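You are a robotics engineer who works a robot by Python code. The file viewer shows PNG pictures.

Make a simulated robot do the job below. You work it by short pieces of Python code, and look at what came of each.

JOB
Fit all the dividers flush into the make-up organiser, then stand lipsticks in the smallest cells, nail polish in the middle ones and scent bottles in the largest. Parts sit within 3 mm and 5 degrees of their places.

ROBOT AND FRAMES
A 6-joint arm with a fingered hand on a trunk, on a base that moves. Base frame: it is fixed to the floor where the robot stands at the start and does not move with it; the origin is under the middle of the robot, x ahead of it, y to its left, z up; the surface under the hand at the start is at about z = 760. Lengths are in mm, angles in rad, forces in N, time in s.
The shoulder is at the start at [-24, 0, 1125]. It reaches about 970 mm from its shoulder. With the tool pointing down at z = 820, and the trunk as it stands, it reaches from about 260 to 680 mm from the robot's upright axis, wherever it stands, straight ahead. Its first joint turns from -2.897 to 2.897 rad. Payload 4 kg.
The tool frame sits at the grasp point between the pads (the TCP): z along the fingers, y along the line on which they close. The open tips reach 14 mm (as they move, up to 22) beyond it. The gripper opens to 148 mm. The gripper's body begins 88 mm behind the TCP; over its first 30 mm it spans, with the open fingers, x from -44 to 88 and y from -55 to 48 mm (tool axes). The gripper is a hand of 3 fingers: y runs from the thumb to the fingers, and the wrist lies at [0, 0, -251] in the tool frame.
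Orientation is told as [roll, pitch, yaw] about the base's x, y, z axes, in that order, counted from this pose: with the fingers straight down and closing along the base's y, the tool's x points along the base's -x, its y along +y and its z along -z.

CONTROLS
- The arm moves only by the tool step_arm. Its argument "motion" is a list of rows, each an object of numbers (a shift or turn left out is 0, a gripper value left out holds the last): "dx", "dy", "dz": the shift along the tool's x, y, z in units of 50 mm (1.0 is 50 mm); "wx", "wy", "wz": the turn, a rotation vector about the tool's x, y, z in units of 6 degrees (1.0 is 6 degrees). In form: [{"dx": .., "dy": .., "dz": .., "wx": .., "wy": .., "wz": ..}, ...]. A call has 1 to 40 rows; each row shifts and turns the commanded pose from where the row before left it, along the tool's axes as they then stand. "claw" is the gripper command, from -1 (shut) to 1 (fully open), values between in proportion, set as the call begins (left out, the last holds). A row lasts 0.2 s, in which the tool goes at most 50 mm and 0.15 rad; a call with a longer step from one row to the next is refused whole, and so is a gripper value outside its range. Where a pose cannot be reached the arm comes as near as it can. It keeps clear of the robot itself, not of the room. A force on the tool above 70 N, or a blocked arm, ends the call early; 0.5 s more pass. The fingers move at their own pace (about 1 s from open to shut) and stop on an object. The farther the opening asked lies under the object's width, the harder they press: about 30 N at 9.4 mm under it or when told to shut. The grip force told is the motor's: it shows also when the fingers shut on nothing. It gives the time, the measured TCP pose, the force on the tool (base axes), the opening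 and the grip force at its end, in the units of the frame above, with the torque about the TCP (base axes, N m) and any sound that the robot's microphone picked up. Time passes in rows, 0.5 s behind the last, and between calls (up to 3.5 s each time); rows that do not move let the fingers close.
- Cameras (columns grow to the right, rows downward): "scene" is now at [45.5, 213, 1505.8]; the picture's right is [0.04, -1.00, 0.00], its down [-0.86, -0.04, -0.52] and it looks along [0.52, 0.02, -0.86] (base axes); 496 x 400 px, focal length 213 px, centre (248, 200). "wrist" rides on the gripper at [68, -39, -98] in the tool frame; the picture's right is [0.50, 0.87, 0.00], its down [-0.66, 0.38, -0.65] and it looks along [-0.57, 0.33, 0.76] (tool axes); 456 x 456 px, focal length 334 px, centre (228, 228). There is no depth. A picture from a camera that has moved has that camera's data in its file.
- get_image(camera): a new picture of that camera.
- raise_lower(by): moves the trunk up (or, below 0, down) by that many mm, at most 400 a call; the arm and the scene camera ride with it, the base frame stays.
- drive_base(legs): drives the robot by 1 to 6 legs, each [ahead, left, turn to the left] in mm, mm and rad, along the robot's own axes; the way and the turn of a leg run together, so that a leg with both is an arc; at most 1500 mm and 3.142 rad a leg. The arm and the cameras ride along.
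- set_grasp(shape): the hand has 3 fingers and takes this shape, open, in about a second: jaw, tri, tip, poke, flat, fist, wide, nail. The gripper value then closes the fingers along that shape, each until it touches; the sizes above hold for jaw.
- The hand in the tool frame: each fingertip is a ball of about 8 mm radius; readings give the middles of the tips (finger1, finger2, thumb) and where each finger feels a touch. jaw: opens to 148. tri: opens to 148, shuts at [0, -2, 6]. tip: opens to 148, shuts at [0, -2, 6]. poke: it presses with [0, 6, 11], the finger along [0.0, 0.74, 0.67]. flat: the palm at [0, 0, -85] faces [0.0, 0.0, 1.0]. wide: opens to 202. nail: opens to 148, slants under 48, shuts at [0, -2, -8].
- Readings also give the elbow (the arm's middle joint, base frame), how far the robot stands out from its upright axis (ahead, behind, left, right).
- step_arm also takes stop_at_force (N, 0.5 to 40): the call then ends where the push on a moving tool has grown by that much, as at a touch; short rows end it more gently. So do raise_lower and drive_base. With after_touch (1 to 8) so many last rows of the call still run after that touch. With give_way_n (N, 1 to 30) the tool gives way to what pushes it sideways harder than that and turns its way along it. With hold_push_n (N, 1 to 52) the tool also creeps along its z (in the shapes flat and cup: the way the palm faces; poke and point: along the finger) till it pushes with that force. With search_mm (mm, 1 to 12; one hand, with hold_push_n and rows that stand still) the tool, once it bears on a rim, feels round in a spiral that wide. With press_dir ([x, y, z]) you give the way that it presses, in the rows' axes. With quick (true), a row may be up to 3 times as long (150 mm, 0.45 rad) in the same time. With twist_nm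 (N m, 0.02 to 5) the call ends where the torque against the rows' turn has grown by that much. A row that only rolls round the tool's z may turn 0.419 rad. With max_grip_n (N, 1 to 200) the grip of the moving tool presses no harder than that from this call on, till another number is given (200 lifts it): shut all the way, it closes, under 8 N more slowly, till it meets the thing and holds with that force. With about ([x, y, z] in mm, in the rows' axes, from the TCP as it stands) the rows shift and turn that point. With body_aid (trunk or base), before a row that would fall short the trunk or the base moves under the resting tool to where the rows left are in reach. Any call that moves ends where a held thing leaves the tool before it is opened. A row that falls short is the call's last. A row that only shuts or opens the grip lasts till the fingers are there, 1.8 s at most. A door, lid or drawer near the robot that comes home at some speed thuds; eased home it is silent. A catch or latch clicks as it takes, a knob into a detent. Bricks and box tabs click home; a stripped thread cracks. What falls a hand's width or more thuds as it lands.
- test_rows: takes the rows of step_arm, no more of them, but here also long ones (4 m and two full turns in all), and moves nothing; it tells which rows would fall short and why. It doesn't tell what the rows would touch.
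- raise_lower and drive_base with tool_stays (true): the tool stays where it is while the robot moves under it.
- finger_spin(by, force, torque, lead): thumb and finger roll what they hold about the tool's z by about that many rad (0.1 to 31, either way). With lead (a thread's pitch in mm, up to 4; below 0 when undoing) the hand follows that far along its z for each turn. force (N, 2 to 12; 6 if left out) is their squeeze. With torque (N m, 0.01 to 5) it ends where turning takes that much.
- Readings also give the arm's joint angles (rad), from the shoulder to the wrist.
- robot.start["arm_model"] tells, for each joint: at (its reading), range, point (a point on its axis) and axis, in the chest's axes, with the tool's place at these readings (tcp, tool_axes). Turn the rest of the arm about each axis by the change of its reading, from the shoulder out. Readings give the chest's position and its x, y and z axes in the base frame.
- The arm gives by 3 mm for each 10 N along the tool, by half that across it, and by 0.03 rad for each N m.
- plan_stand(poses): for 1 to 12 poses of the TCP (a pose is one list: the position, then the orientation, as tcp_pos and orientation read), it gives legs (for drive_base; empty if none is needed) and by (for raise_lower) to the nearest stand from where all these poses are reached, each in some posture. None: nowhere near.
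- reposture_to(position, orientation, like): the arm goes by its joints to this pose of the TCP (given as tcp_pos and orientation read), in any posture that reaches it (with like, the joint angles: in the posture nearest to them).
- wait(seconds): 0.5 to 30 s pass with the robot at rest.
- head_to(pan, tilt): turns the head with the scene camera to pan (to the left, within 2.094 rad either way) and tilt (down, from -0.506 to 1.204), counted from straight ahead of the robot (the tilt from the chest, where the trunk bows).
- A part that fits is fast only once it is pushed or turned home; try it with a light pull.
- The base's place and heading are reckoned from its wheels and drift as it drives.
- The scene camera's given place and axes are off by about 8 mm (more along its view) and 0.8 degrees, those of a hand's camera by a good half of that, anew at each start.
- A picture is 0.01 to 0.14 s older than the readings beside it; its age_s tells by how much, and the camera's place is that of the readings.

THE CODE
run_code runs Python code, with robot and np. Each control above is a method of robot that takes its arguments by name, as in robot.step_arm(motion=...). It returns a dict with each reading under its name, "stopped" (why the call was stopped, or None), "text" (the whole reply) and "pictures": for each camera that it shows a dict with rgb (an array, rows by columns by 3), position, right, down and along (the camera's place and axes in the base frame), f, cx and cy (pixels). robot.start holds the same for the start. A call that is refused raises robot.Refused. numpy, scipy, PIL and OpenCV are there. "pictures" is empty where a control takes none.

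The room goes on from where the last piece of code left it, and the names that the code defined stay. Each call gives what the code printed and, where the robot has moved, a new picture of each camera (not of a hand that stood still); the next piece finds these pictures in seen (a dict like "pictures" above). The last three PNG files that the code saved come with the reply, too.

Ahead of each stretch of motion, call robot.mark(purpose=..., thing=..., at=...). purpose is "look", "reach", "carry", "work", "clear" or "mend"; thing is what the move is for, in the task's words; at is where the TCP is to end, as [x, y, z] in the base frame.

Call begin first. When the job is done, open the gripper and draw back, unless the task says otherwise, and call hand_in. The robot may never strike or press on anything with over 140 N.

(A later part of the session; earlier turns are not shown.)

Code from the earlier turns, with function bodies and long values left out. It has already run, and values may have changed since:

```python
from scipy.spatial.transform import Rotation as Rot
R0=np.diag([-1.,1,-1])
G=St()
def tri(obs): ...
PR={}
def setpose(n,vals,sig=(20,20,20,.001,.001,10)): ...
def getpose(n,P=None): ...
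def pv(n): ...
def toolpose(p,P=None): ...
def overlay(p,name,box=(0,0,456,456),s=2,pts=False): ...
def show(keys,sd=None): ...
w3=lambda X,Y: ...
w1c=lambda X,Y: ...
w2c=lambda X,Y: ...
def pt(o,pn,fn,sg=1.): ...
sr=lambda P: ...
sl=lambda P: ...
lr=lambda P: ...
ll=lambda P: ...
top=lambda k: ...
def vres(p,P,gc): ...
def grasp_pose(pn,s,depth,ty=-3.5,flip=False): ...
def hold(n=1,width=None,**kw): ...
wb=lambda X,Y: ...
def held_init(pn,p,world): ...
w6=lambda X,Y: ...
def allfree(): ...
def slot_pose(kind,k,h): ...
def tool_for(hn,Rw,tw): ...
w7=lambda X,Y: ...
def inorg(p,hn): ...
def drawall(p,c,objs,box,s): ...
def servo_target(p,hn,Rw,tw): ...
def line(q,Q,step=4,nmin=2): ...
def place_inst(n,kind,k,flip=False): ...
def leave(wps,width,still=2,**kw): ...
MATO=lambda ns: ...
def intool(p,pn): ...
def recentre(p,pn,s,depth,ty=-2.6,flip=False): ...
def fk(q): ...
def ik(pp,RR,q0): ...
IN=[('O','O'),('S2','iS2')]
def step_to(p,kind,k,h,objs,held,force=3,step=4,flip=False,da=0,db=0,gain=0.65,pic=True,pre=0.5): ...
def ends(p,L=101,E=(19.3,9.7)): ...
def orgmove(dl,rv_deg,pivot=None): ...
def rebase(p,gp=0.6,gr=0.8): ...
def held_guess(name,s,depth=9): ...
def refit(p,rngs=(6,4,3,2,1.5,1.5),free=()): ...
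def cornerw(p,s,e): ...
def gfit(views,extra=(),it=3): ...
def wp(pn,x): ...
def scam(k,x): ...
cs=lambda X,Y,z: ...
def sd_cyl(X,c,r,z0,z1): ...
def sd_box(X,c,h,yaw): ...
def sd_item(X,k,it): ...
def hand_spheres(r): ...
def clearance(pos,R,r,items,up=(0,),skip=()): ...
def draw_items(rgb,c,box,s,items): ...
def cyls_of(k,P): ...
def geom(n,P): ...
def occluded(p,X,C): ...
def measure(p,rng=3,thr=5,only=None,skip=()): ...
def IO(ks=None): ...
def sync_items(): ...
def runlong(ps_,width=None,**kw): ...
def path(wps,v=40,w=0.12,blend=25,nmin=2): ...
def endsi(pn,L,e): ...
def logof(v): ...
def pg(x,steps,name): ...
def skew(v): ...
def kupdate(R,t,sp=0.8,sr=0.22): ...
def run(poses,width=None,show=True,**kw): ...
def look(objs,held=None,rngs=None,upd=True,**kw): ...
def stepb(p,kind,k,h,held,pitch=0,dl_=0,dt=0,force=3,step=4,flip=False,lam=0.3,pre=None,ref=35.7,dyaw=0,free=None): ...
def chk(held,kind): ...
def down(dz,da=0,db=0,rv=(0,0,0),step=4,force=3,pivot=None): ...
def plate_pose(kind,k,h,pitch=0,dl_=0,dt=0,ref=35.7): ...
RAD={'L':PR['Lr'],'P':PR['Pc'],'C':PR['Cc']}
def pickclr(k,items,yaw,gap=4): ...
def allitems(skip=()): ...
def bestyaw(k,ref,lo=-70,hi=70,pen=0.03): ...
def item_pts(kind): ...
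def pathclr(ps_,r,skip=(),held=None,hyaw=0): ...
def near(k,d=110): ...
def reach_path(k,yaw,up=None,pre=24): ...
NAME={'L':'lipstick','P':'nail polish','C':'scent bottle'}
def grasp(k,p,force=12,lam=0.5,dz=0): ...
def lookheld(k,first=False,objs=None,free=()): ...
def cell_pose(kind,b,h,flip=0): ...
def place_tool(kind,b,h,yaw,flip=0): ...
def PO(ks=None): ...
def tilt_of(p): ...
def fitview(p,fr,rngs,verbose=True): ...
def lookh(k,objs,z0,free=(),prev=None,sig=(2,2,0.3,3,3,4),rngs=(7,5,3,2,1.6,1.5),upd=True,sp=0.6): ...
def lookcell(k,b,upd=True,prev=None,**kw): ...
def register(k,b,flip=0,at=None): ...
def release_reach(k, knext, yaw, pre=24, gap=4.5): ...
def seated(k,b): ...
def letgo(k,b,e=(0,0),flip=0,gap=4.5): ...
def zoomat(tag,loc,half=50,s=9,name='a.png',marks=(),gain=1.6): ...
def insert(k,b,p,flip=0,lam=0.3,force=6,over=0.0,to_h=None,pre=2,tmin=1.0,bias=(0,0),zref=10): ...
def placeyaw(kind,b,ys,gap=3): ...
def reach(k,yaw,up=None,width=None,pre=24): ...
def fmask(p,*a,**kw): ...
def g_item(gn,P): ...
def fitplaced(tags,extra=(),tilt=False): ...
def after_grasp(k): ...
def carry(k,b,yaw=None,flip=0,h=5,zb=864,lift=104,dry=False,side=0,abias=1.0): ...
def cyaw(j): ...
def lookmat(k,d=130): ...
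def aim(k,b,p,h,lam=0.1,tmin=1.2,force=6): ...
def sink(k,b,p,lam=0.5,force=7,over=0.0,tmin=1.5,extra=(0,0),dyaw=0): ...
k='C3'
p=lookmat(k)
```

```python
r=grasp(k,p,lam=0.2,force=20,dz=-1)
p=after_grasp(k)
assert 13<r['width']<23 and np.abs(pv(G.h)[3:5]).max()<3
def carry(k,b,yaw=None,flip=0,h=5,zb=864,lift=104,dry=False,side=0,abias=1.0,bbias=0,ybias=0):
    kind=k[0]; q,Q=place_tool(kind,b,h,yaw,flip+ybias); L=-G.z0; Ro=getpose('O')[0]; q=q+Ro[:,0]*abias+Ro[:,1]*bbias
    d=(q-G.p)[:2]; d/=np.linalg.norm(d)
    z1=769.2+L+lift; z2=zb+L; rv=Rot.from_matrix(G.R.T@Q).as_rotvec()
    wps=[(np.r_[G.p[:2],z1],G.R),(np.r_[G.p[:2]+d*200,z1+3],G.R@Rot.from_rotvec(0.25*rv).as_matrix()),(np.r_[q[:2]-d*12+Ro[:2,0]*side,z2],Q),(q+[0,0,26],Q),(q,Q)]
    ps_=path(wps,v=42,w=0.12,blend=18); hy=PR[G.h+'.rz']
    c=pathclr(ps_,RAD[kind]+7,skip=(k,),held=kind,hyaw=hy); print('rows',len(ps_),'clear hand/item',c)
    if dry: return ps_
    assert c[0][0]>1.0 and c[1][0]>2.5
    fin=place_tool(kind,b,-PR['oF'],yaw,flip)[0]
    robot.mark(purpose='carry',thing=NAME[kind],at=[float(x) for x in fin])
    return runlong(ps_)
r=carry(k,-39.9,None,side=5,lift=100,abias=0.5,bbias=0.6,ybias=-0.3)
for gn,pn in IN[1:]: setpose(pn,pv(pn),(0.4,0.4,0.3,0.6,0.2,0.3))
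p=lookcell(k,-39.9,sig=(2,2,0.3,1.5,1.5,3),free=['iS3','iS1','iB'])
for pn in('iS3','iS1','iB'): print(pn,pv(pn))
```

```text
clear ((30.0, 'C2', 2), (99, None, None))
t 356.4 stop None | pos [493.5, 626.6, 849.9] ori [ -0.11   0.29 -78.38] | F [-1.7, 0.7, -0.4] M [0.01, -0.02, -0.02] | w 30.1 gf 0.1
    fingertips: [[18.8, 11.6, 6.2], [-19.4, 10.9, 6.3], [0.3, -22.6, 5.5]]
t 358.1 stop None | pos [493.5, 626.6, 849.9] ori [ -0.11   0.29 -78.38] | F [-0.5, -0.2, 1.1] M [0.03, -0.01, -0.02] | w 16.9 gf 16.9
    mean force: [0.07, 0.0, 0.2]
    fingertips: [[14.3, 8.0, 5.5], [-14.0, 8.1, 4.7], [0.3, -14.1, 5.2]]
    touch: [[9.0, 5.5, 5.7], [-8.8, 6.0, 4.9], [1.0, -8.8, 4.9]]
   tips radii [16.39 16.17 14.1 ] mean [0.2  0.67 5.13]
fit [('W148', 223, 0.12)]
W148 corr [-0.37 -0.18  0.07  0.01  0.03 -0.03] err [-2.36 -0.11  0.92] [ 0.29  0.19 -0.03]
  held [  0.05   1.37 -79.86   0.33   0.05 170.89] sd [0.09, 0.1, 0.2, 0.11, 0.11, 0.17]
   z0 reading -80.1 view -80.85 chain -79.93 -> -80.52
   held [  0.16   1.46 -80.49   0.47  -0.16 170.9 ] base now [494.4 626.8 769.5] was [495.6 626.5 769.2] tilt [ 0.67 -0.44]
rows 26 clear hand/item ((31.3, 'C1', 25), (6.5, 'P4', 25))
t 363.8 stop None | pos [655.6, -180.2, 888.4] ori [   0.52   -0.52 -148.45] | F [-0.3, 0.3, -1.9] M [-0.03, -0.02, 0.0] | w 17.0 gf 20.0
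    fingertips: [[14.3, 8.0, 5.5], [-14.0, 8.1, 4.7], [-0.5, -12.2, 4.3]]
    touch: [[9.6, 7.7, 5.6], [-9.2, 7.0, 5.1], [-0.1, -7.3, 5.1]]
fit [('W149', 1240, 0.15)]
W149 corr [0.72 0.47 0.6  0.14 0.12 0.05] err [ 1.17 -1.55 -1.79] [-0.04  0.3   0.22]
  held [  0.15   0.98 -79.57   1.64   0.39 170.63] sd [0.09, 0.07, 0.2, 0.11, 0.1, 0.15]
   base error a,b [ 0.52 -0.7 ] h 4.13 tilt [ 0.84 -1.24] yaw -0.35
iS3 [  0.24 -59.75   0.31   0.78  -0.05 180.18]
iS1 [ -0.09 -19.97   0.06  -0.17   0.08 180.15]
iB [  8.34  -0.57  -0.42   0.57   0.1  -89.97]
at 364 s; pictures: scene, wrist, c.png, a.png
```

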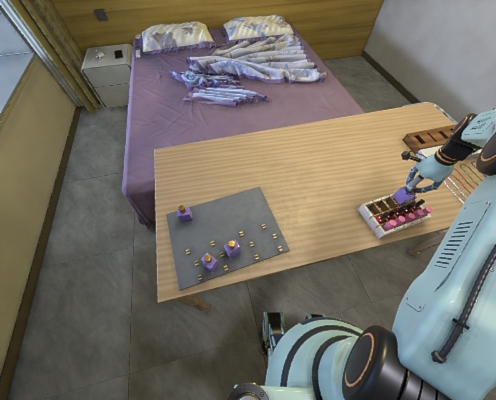

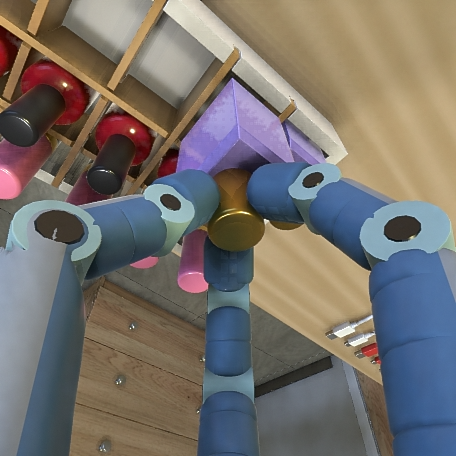

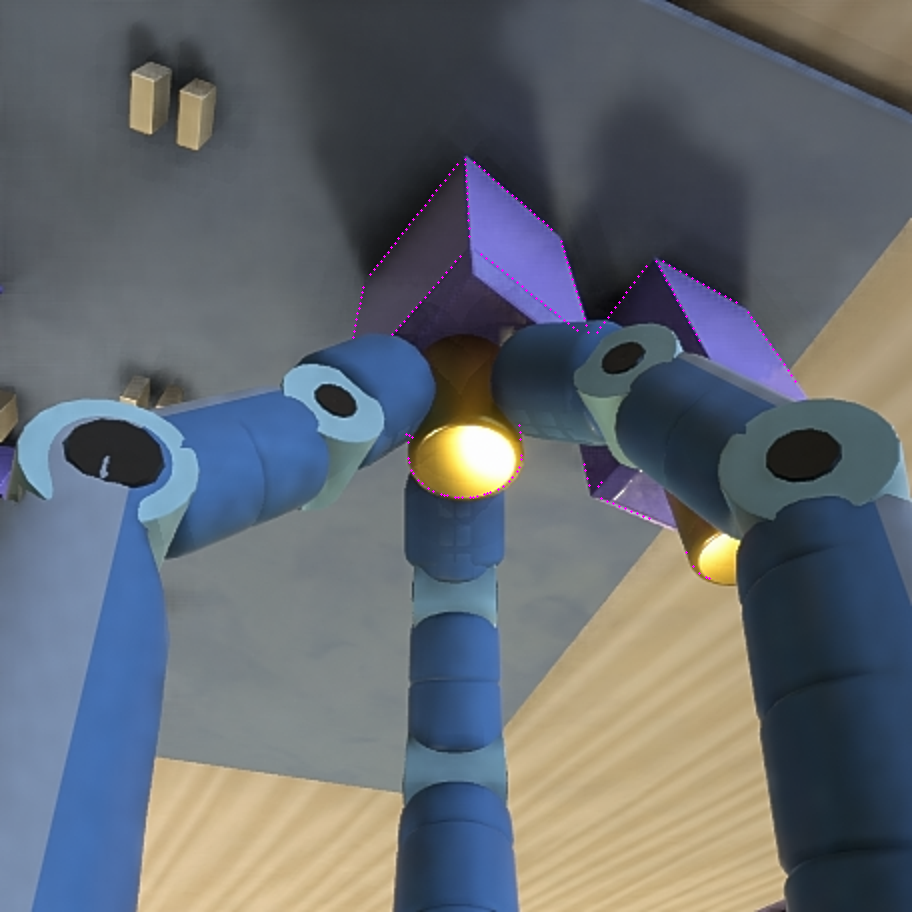

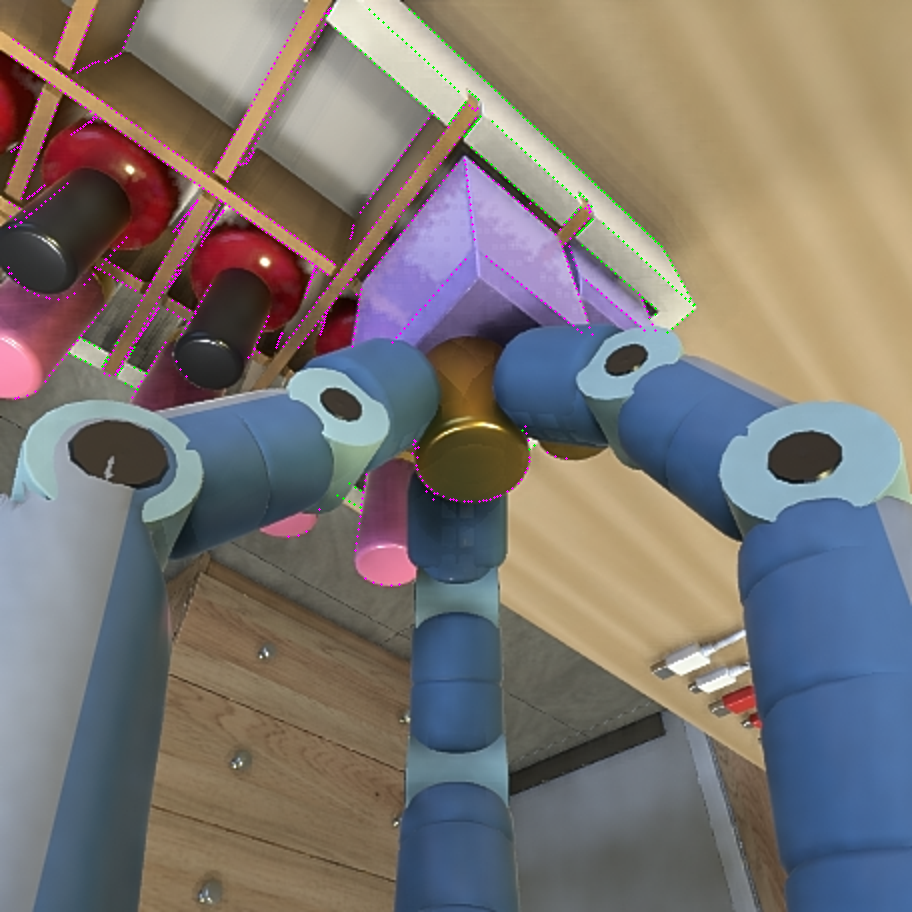

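```python
r=sink(k,-39.86,p,lam=0.4,tmin=2.5,extra=(0,0.2))
p,e,hh,e_=seated(k,-39.86)
```

```text
resid [ 0.17 -1.07 -0.92] cmd delta org [ -0.42   0.3  -40.56] rot [0.   0.   0.36]
t 366.1 stop None | pos [654.2, -177.9, 849.3] ori [   0.52   -0.52 -148.45] | F [-0.7, 0.6, 0.5] M [0.02, -0.01, -0.01] | w 17.4 gf 20.1
    fingertips: [[14.5, 8.9, 4.5], [-14.0, 8.9, 5.0], [0.5, -12.5, 4.5]]
    touch: [[9.8, 7.3, 5.5], [-8.8, 6.4, 4.6], [-0.3, -6.7, 5.5]]
   F org [-0.42  0.82  0.5 ]
   seated? err a,b [-0.79  0.08] over floor 0.17 eul [ 1.27  0.84 -0.37]
at 366 s; pictures: scene, wrist, a.png
```

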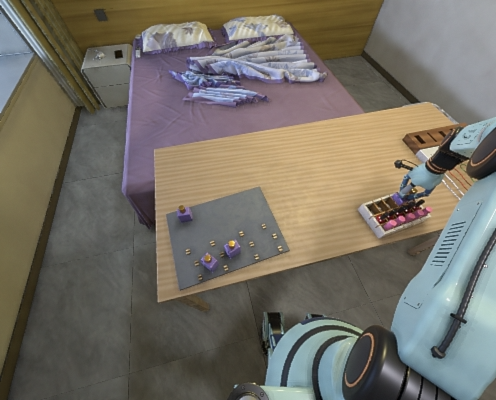

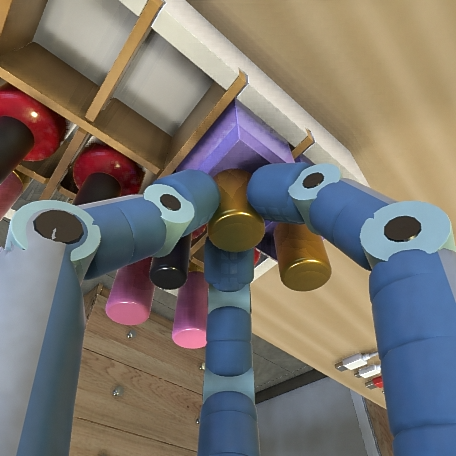

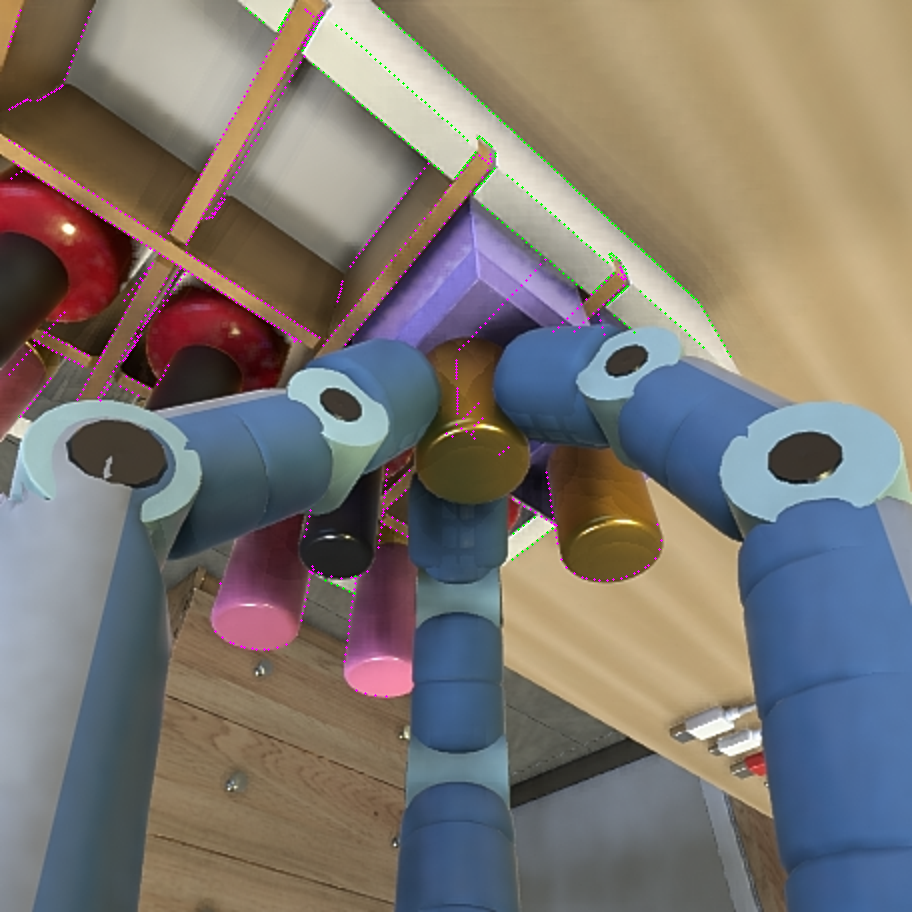

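```python
p=letgo(k,-39.86,e,gap=4.0)
k='C2'
r=reach(k,cyaw(k),up=34)
p=lookmat(k)
```

```text
t 367.3 stop None | pos [655.0, -178.6, 847.2] ori [   0.52   -0.52 -148.45] | F [0.4, -0.5, -0.5] M [0.0, -0.01, -0.02] | w 28.2 gf 0.1
    mean force: [-0.49, 0.21, 0.84]
    fingertips: [[19.3, 11.3, 5.3], [-18.3, 10.4, 5.5], [0.6, -20.8, 6.1]]
   stands at err [-0.12  0.41] yaw -0.47
C2 yaw -66.58801915568212 rows 23 clear ((2.1, 'C3', 0), (99, None, None))
t 372.4 stop None | pos [554.6, 646.5, 874.3] ori [  0.11   0.11 -66.75] | F [0.2, -0.6, 0.4] M [0.01, 0.0, 0.01] | w 29.1 gf 0.1
    fingertips: [[19.3, 11.3, 5.3], [-18.3, 10.4, 5.5], [0.3, -22.0, 6.1]]
fit [('W152', 173, 0.17)]
W152 view corr [-0.08  0.07  0.27 -0.08  0.03 -0.  ]
   err [-0.6   1.77  0.51] [ 0.04 -0.03 -0.13]
   C2 [555.2 645.4 769.2 104.1] moved [ 0.2 -0.2]
target in tool (array([ -2.13,  -0.13, 105.51]), np.float64(9.18717491787331))
at 372 s; pictures: scene, wrist, b.png, a.png
```

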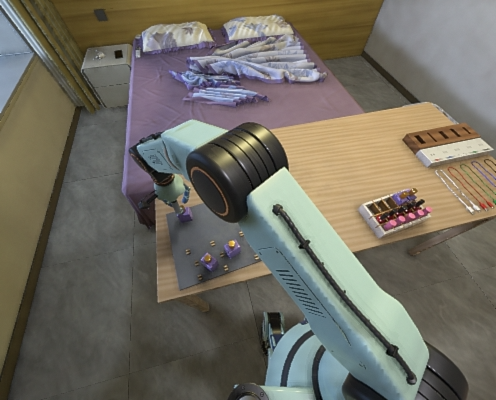

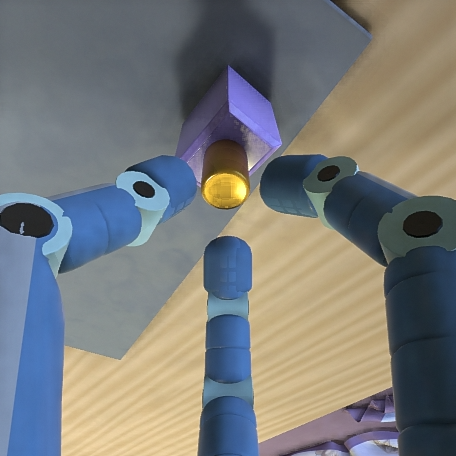

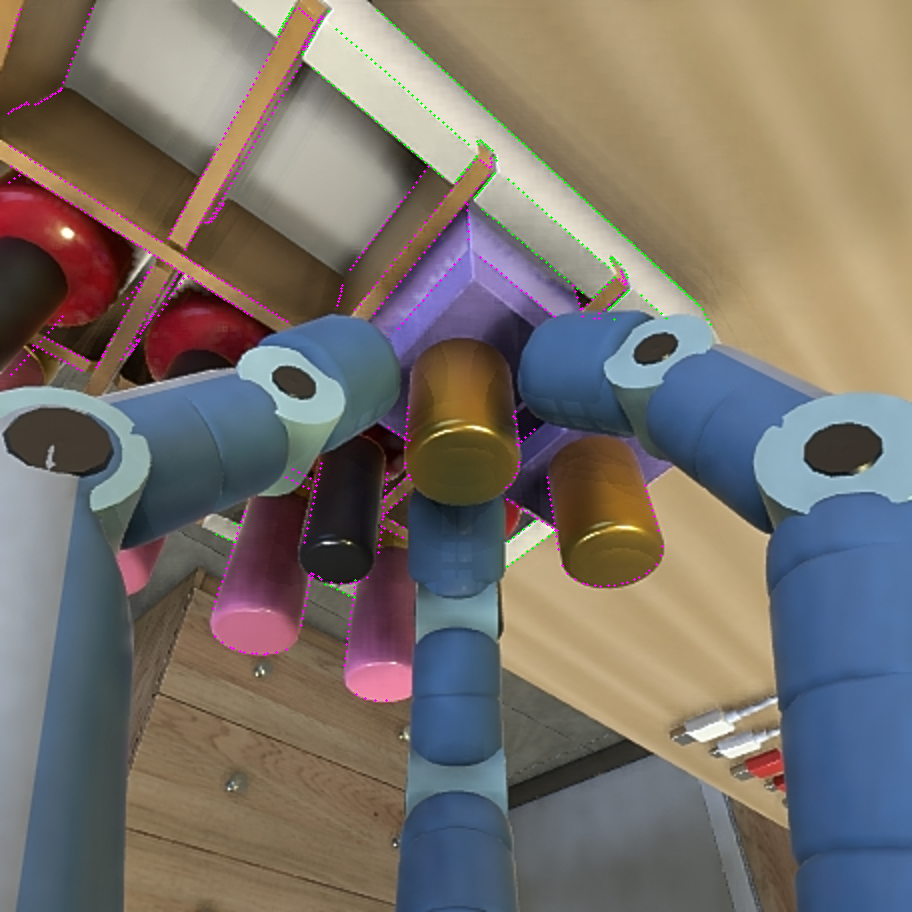

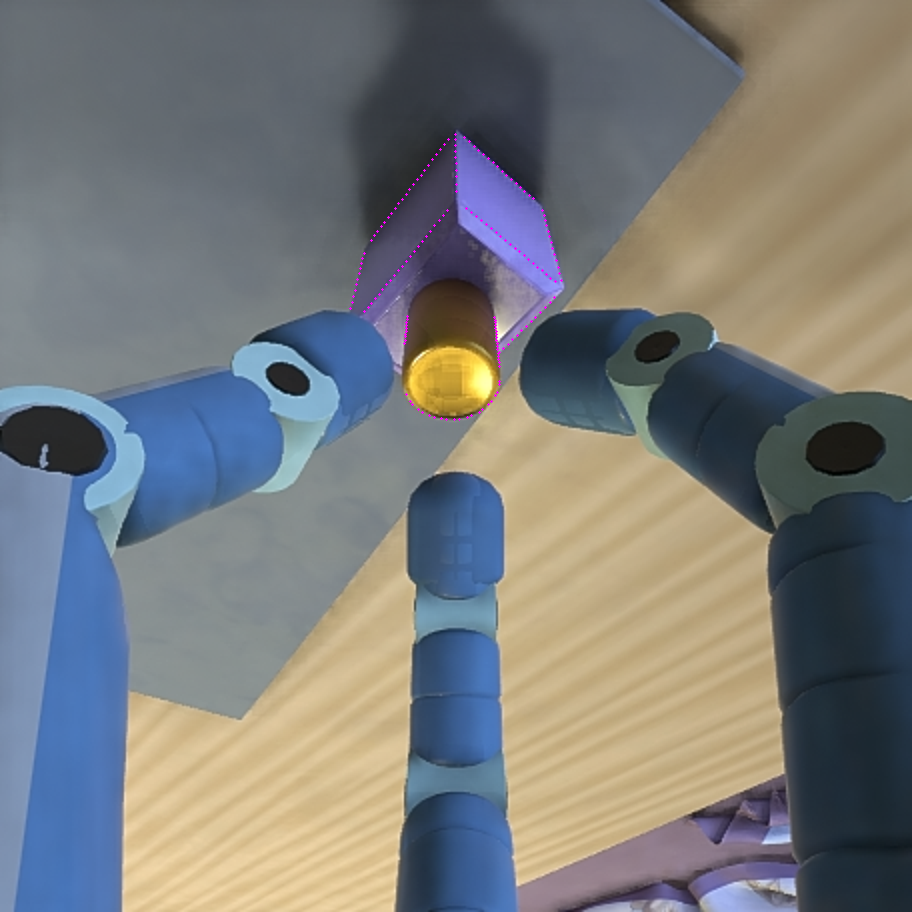

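```python
r=grasp(k,p,lam=0.2,force=20,dz=-1)
p=after_grasp(k)
assert 13<r['width']<23 and np.abs(pv(G.h)[3:5]).max()<3
r=carry(k,0,None,side=5,lift=92,abias=0.5,bbias=0.8,ybias=-0.2)
p=lookcell(k,0,sig=(2,2,0.3,1.5,1.5,3),free=['iS4','iS1','iB'])
for pn in('iS4','iS1','iB'): print(pn,pv(pn))
```

```text
clear ((99, None, None), (99, None, None))
t 373.5 stop None | pos [555.0, 645.1, 851.0] ori [  0.11   0.11 -66.75] | F [0.3, -0.7, 0.3] M [0.01, -0.04, -0.02] | w 29.1 gf 0.0
    fingertips: [[19.3, 11.3, 5.3], [-18.3, 10.4, 5.5], [0.3, -22.0, 6.1]]
t 374.6 stop None | pos [554.4, 644.5, 848.9] ori [  0.11   0.11 -66.75] | F [-0.3, 0.1, -0.1] M [0.01, 0.03, 0.01] | w 18.1 gf 19.6
    mean force: [-0.19, 0.08, 0.07]
    fingertips: [[12.4, 7.5, 4.7], [-14.1, 8.3, 5.9], [-0.2, -14.4, 5.1]]
    touch: [[8.3, 6.7, 4.9], [-10.2, 4.8, 5.4], [-0.4, -9.4, 4.1]]
   tips radii [14.49 16.36 14.4 ] mean [-0.63  0.47  5.23]
fit [('W153', 152, 0.07)]
W153 corr [ 0.  0.  0.  0. -0.  0.] err [-1.02 -0.63 -0.15] [ 0.12 -0.04 -0.13]
  held [  0.08   0.51 -79.56   0.06   0.23 169.87] sd [0.09, 0.11, 0.19, 0.13, 0.11, 0.16]
   z0 reading -79.1 view -79.82 chain -79.97 -> -79.66
   held [  0.09   0.52 -79.67   0.09   0.21 169.87] base now [554.8 644.9 769.4] was [555.2 645.4 769.2] tilt [0.  0.1]
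rows 26 clear hand/item ((30.0, 'C3', 25), (7.0, 'C3', 25))
t 380.2 stop None | pos [642.4, -141.2, 891.1] ori [   0.      0.29 -147.31] | F [0.4, -1.7, -1.0] M [0.01, -0.03, -0.02] | w 18.1 gf 19.9
    fingertips: [[12.4, 7.5, 4.7], [-14.1, 8.3, 5.9], [-0.2, -14.4, 5.1]]
    touch: [[9.5, 6.3, 5.1], [-9.9, 5.2, 4.6], [-0.2, -9.3, 4.5]]
fit [('W154', 1389, 0.18)]
W154 corr [-0.36 -0.67 -0.11  0.18  0.18  0.08] err [2.5  0.4  0.43] [0.3  0.24 0.19]
  held [ -0.41   0.58 -79.48   0.35  -0.24 168.7 ] sd [0.08, 0.07, 0.18, 0.1, 0.1, 0.15]
   base error a,b [3.33 0.75] h 5.61 tilt [-0.34 -0.62] yaw -1.18
iS4 [ -0.09  20.     0.31  -0.15   0.01 180.12]
iS1 [  0.3  -20.23   0.09  -0.16   0.11 179.94]
iB [  8.42  -0.28  -0.36   0.01   0.15 -89.93]
at 380 s; pictures: scene, wrist, c.png, a.png
```

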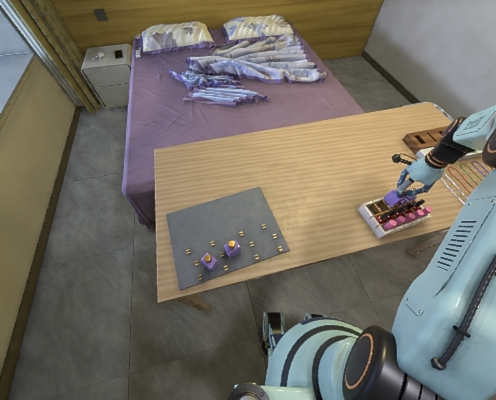

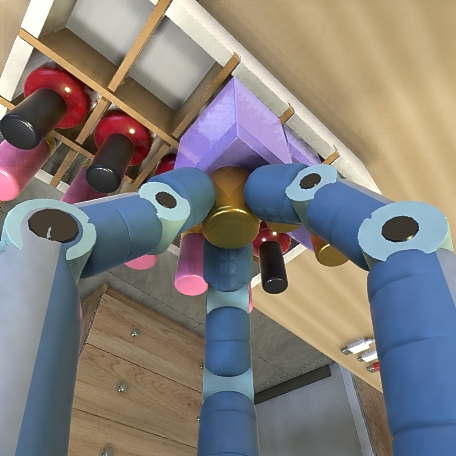

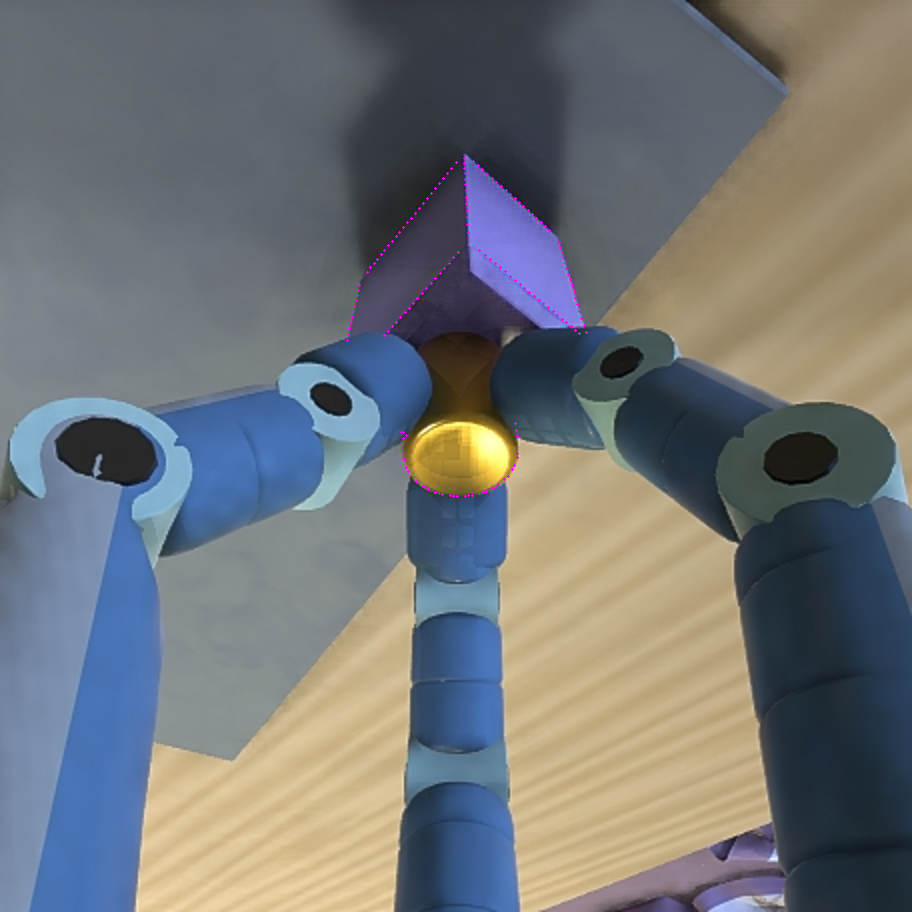

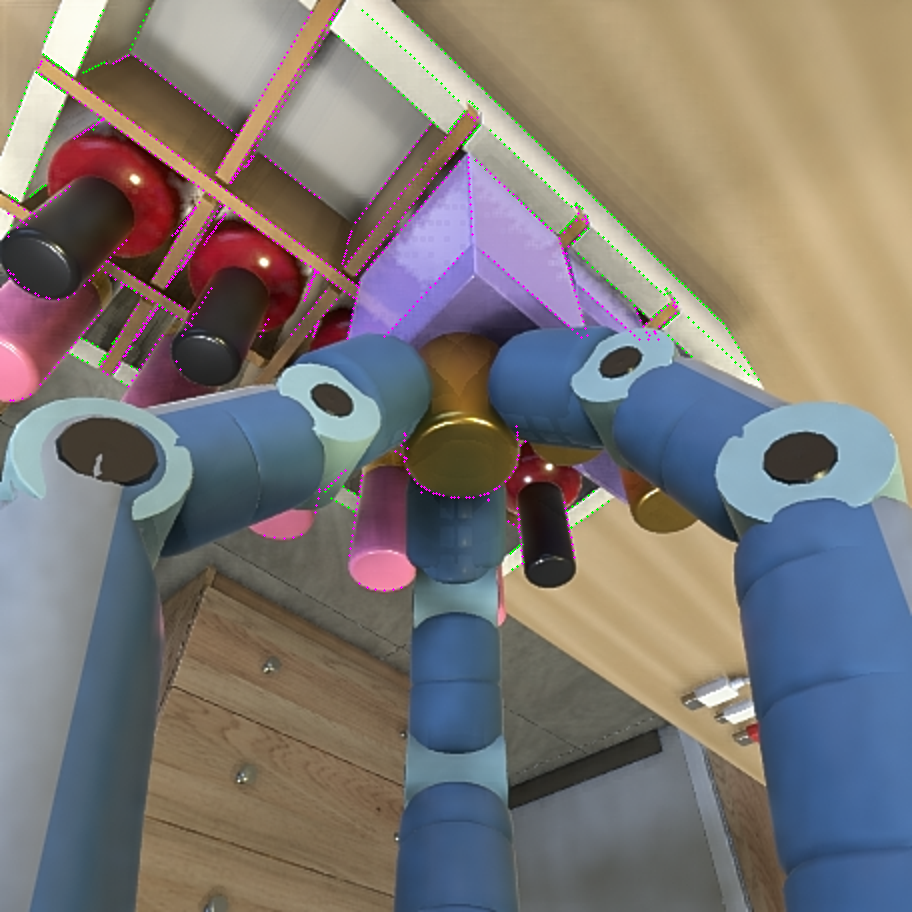

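```python
p=aim(k,-0.1,p,2.2,lam=0.2)
```

```text
resid [ 1.3  -0.29  0.32] cmd delta org [-2.29 -1.1  -3.15] rot [0.   0.   1.18]
t 381.0 stop None | pos [640.3, -144.6, 886.0] ori [  -0.06    0.11 -146.22] | F [-0.3, -0.5, -1.0] M [-0.02, 0.0, -0.01] | w 18.1 gf 20.0
    fingertips: [[12.4, 7.5, 4.7], [-14.1, 8.3, 5.9], [-0.2, -14.4, 5.1]]
    touch: [[8.5, 5.7, 4.5], [-9.7, 5.1, 5.2], [-0.6, -9.2, 5.1]]
   F org [-0.47 -0.35 -1.  ]
fit [('W155', 1389, 0.18)]
W155 corr [ 0.35 -0.38  0.25  0.2   0.14  0.02] err [ 1.51 -0.42  0.62] [0.26 0.22 0.02]
  held [ -0.52   0.63 -79.56   0.34  -0.38 168.73] sd [0.08, 0.07, 0.15, 0.1, 0.09, 0.15]
   base error a,b [ 1.08 -0.98] h 2.68 tilt [-0.47 -0.59] yaw -0.11
at 381 s; pictures: scene, wrist, a.png
```

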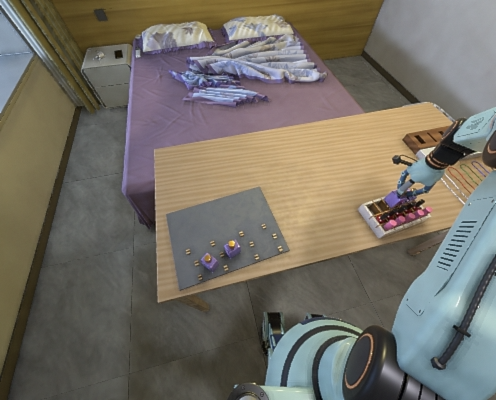

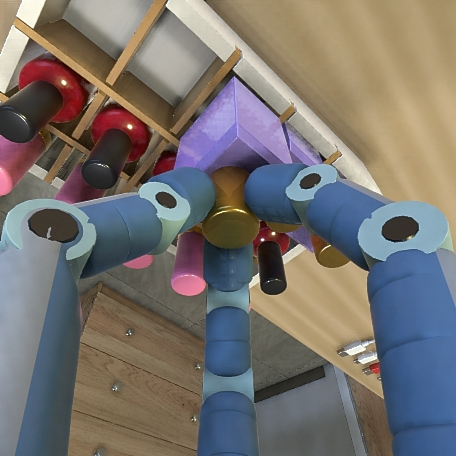

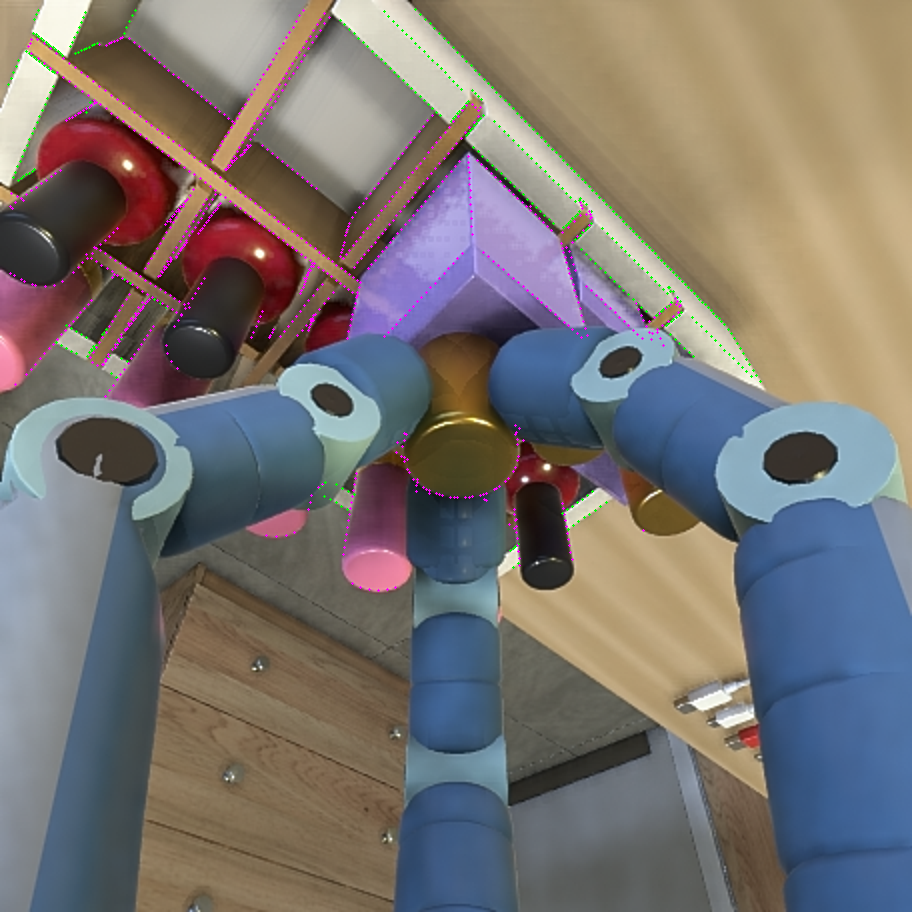

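```python
r=sink(k,-0.1,p,lam=0.8,tmin=2.5,extra=(0.1,0.0))
p,e,hh,e_=seated(k,-0.1)
```

```text
resid [ 0.64 -0.53  0.37] cmd delta org [ -0.86   0.88 -38.49] rot [0. 0. 0.]
t 383.1 stop None | pos [637.5, -144.7, 849.6] ori [  -0.06    0.11 -146.22] | F [0.4, 1.5, 2.8] M [0.01, 0.05, 0.0] | w 18.2 gf 20.1
    fingertips: [[12.4, 7.5, 4.7], [-14.1, 8.3, 5.9], [-0.2, -14.4, 5.1]]
    touch: [[8.7, 5.9, 4.8], [-9.9, 5.6, 5.3], [0.3, -8.8, 5.1]]
   F org [0.95 1.23 2.8 ]
   seated? err a,b [-1.   -0.37] over floor 0.73 eul [ 0.64 -0.45 -0.12]
at 383 s; pictures: scene, wrist, a.png
```

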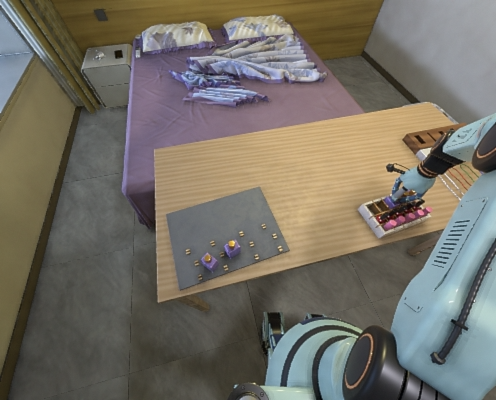

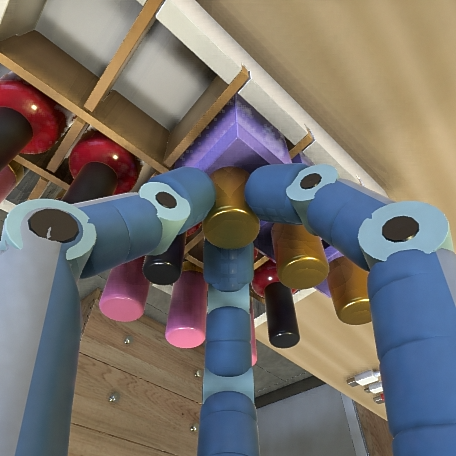

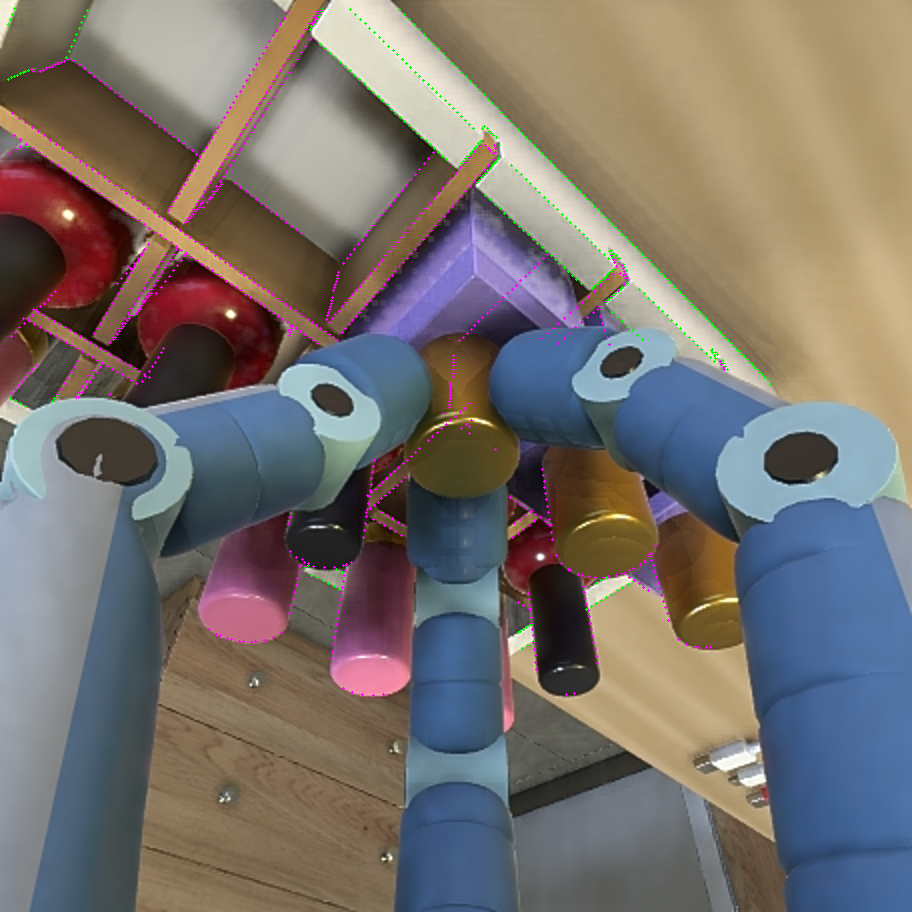

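```python
p=letgo(k,-0.1,e,gap=4.0)
k='C4'
r=reach(k,cyaw(k),up=34)
p=lookmat(k)
```

```text
t 384.3 stop None | pos [639.0, -142.8, 847.8] ori [  -0.06    0.11 -146.22] | F [0.2, 0.5, 0.1] M [0.03, -0.04, 0.0] | w 29.7 gf 0.0
    mean force: [0.26, 0.1, 1.36]
    fingertips: [[18.5, 11.2, 4.4], [-17.9, 10.2, 4.7], [0.1, -22.3, 5.2]]
   stands at err [-1.74 -0.86] yaw 0.12
C4 yaw -112.29528985628504 rows 21 clear ((2.9, 'C2', 0), (99, None, None))
t 389.0 stop None | pos [380.3, 525.7, 874.6] ori [  -0.06    0.06 -112.41] | F [-0.1, -0.7, 0.2] M [-0.02, 0.01, 0.01] | w 29.0 gf 0.0
    fingertips: [[18.5, 11.2, 4.4], [-19.5, 11.0, 5.0], [-0.1, -21.1, 5.6]]
fit [('W158', 265, 0.12)]
W158 view corr [-0.86 -0.24  0.32  0.04 -0.01  0.02]
   err [-0.76  0.77  0.29] [ 0.08 -0.03 -0.06]
   C4 [379.8 525.3 769.2  58. ] moved [-0. -0.]
target in tool (array([ -0.62,   0.96, 105.29]), np.float64(9.632731145635129))
at 389 s; pictures: scene, wrist, b.png, a.png
```

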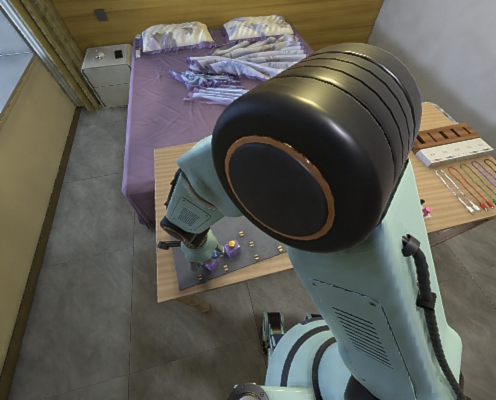

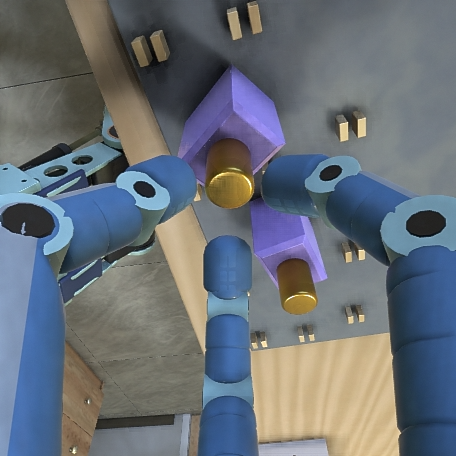

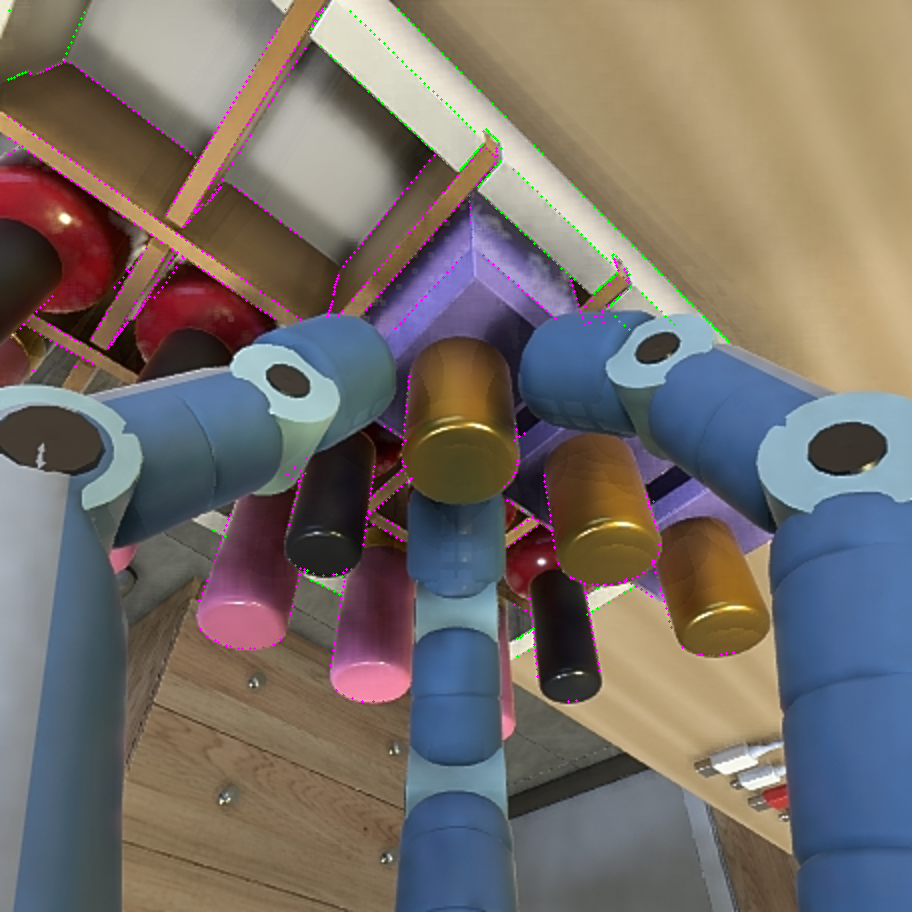

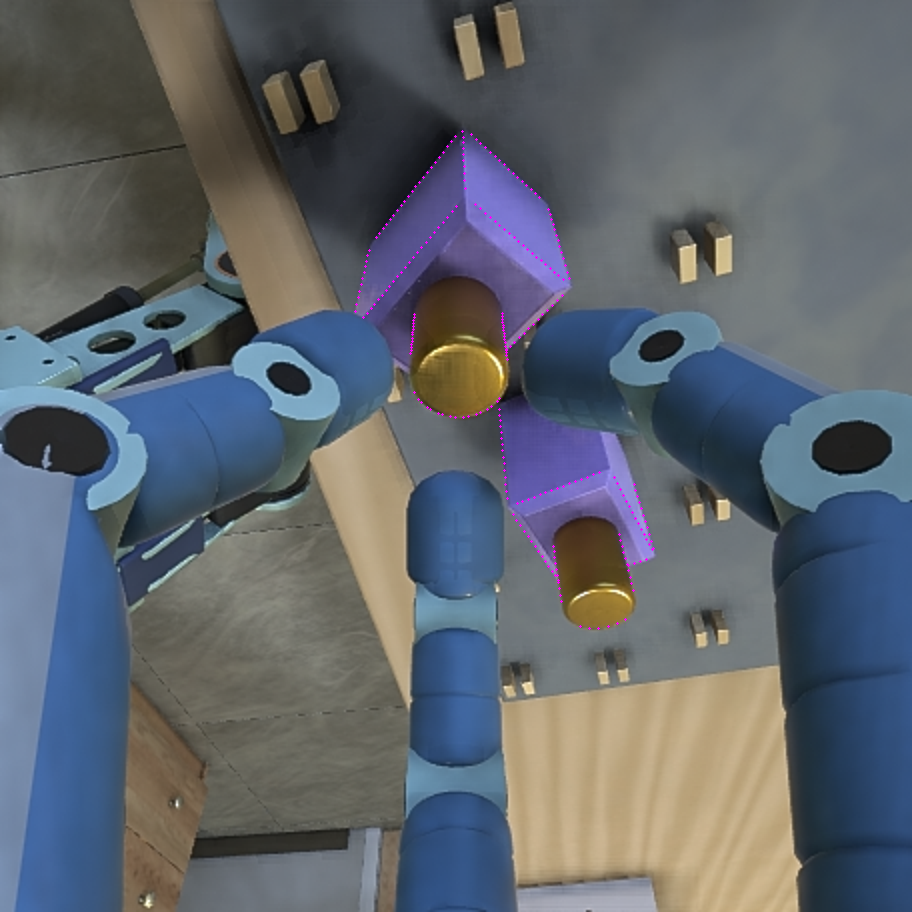

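```python
r=grasp(k,p,lam=0.3,force=20,dz=-1)
p=after_grasp(k)
assert 13<r['width']<23 and np.abs(pv(G.h)[3:5]).max()<3
r=carry(k,40,None,side=5,lift=110,abias=0.2,bbias=0.6,ybias=0)
p=lookcell(k,40,sig=(2,2,0.3,1.5,1.5,3),free=['iS4','iS2','iB'])
for pn in('iS4','iS2','iB'): print(pn,pv(pn))
```

```text
clear ((38.5, 'C5', 2), (99, None, None))
t 390.0 stop None | pos [379.4, 524.9, 850.7] ori [  -0.06    0.11 -112.41] | F [0.6, 1.5, -0.2] M [-0.03, -0.03, -0.01] | w 29.0 gf 0.0
    fingertips: [[18.5, 11.2, 4.4], [-19.5, 11.0, 5.0], [-0.1, -21.1, 5.6]]
t 391.3 stop None | pos [379.3, 524.8, 850.4] ori [  -0.06    0.11 -112.41] | F [0.1, -0.2, 0.3] M [-0.02, 0.01, -0.01] | w 15.7 gf 14.0
    mean force: [0.17, 0.06, 0.17]
    fingertips: [[15.1, 7.6, 5.9], [-13.1, 7.9, 6.0], [0.0, -13.3, 5.1]]
    touch: [[10.6, 5.8, 5.3], [-8.6, 5.7, 6.5], [0.4, -8.5, 5.0]]
   tips radii [16.9 15.3 13.3] mean [0.67 0.73 5.67]
fit [('W159', 262, 0.13)]
W159 corr [-0.61 -0.27 -0.38  0.03  0.05  0.02] err [-1.3  -0.34  0.47] [ 0.16  0.   -0.09]
  held [ -0.28   1.1  -80.22   0.14   0.7  173.21] sd [0.08, 0.08, 0.2, 0.1, 0.11, 0.16]
   z0 reading -80.6 view -80.44 chain -79.97 -> -80.45
   held [ -0.25   1.13 -80.43   0.2    0.65 173.24] base now [379.8 524.8 769.2] was [379.8 525.3 769.2] tilt [0.49 0.31]
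rows 23 clear hand/item ((32.1, 'C2', 22), (6.7, 'P3', 22))
t 396.4 stop None | pos [623.7, -106.2, 888.7] ori [   0.23    0.23 -150.29] | F [-0.1, 0.6, -1.5] M [-0.02, 0.0, -0.02] | w 16.5 gf 19.3
    fingertips: [[14.3, 8.4, 5.7], [-12.8, 7.5, 5.3], [0.0, -13.3, 5.1]]
    touch: [[11.0, 5.7, 4.4], [-8.8, 5.3, 4.8], [-0.4, -9.2, 5.5]]
fit [('W160', 1225, 0.17)]
W160 corr [ 0.17 -0.2   0.18  0.04  0.04  0.07] err [ 1.07 -0.44 -0.84] [-0.1   0.34  0.46]
  held [ -0.25   1.28 -79.73   0.04   0.96 173.36] sd [0.08, 0.07, 0.19, 0.1, 0.1, 0.15]
   base error a,b [ 0.55 -0.3 ] h 4.85 tilt [0.67 0.12] yaw 0.58
iS4 [ -0.14  20.23   0.27   0.01  -0.01 180.21]
iS2 [  0.15  60.13   0.31  -0.11  -0.   180.1 ]
iB [  8.6   -0.31  -0.49   0.78   0.16 -89.79]
at 396 s; pictures: scene, wrist, c.png, a.png
```

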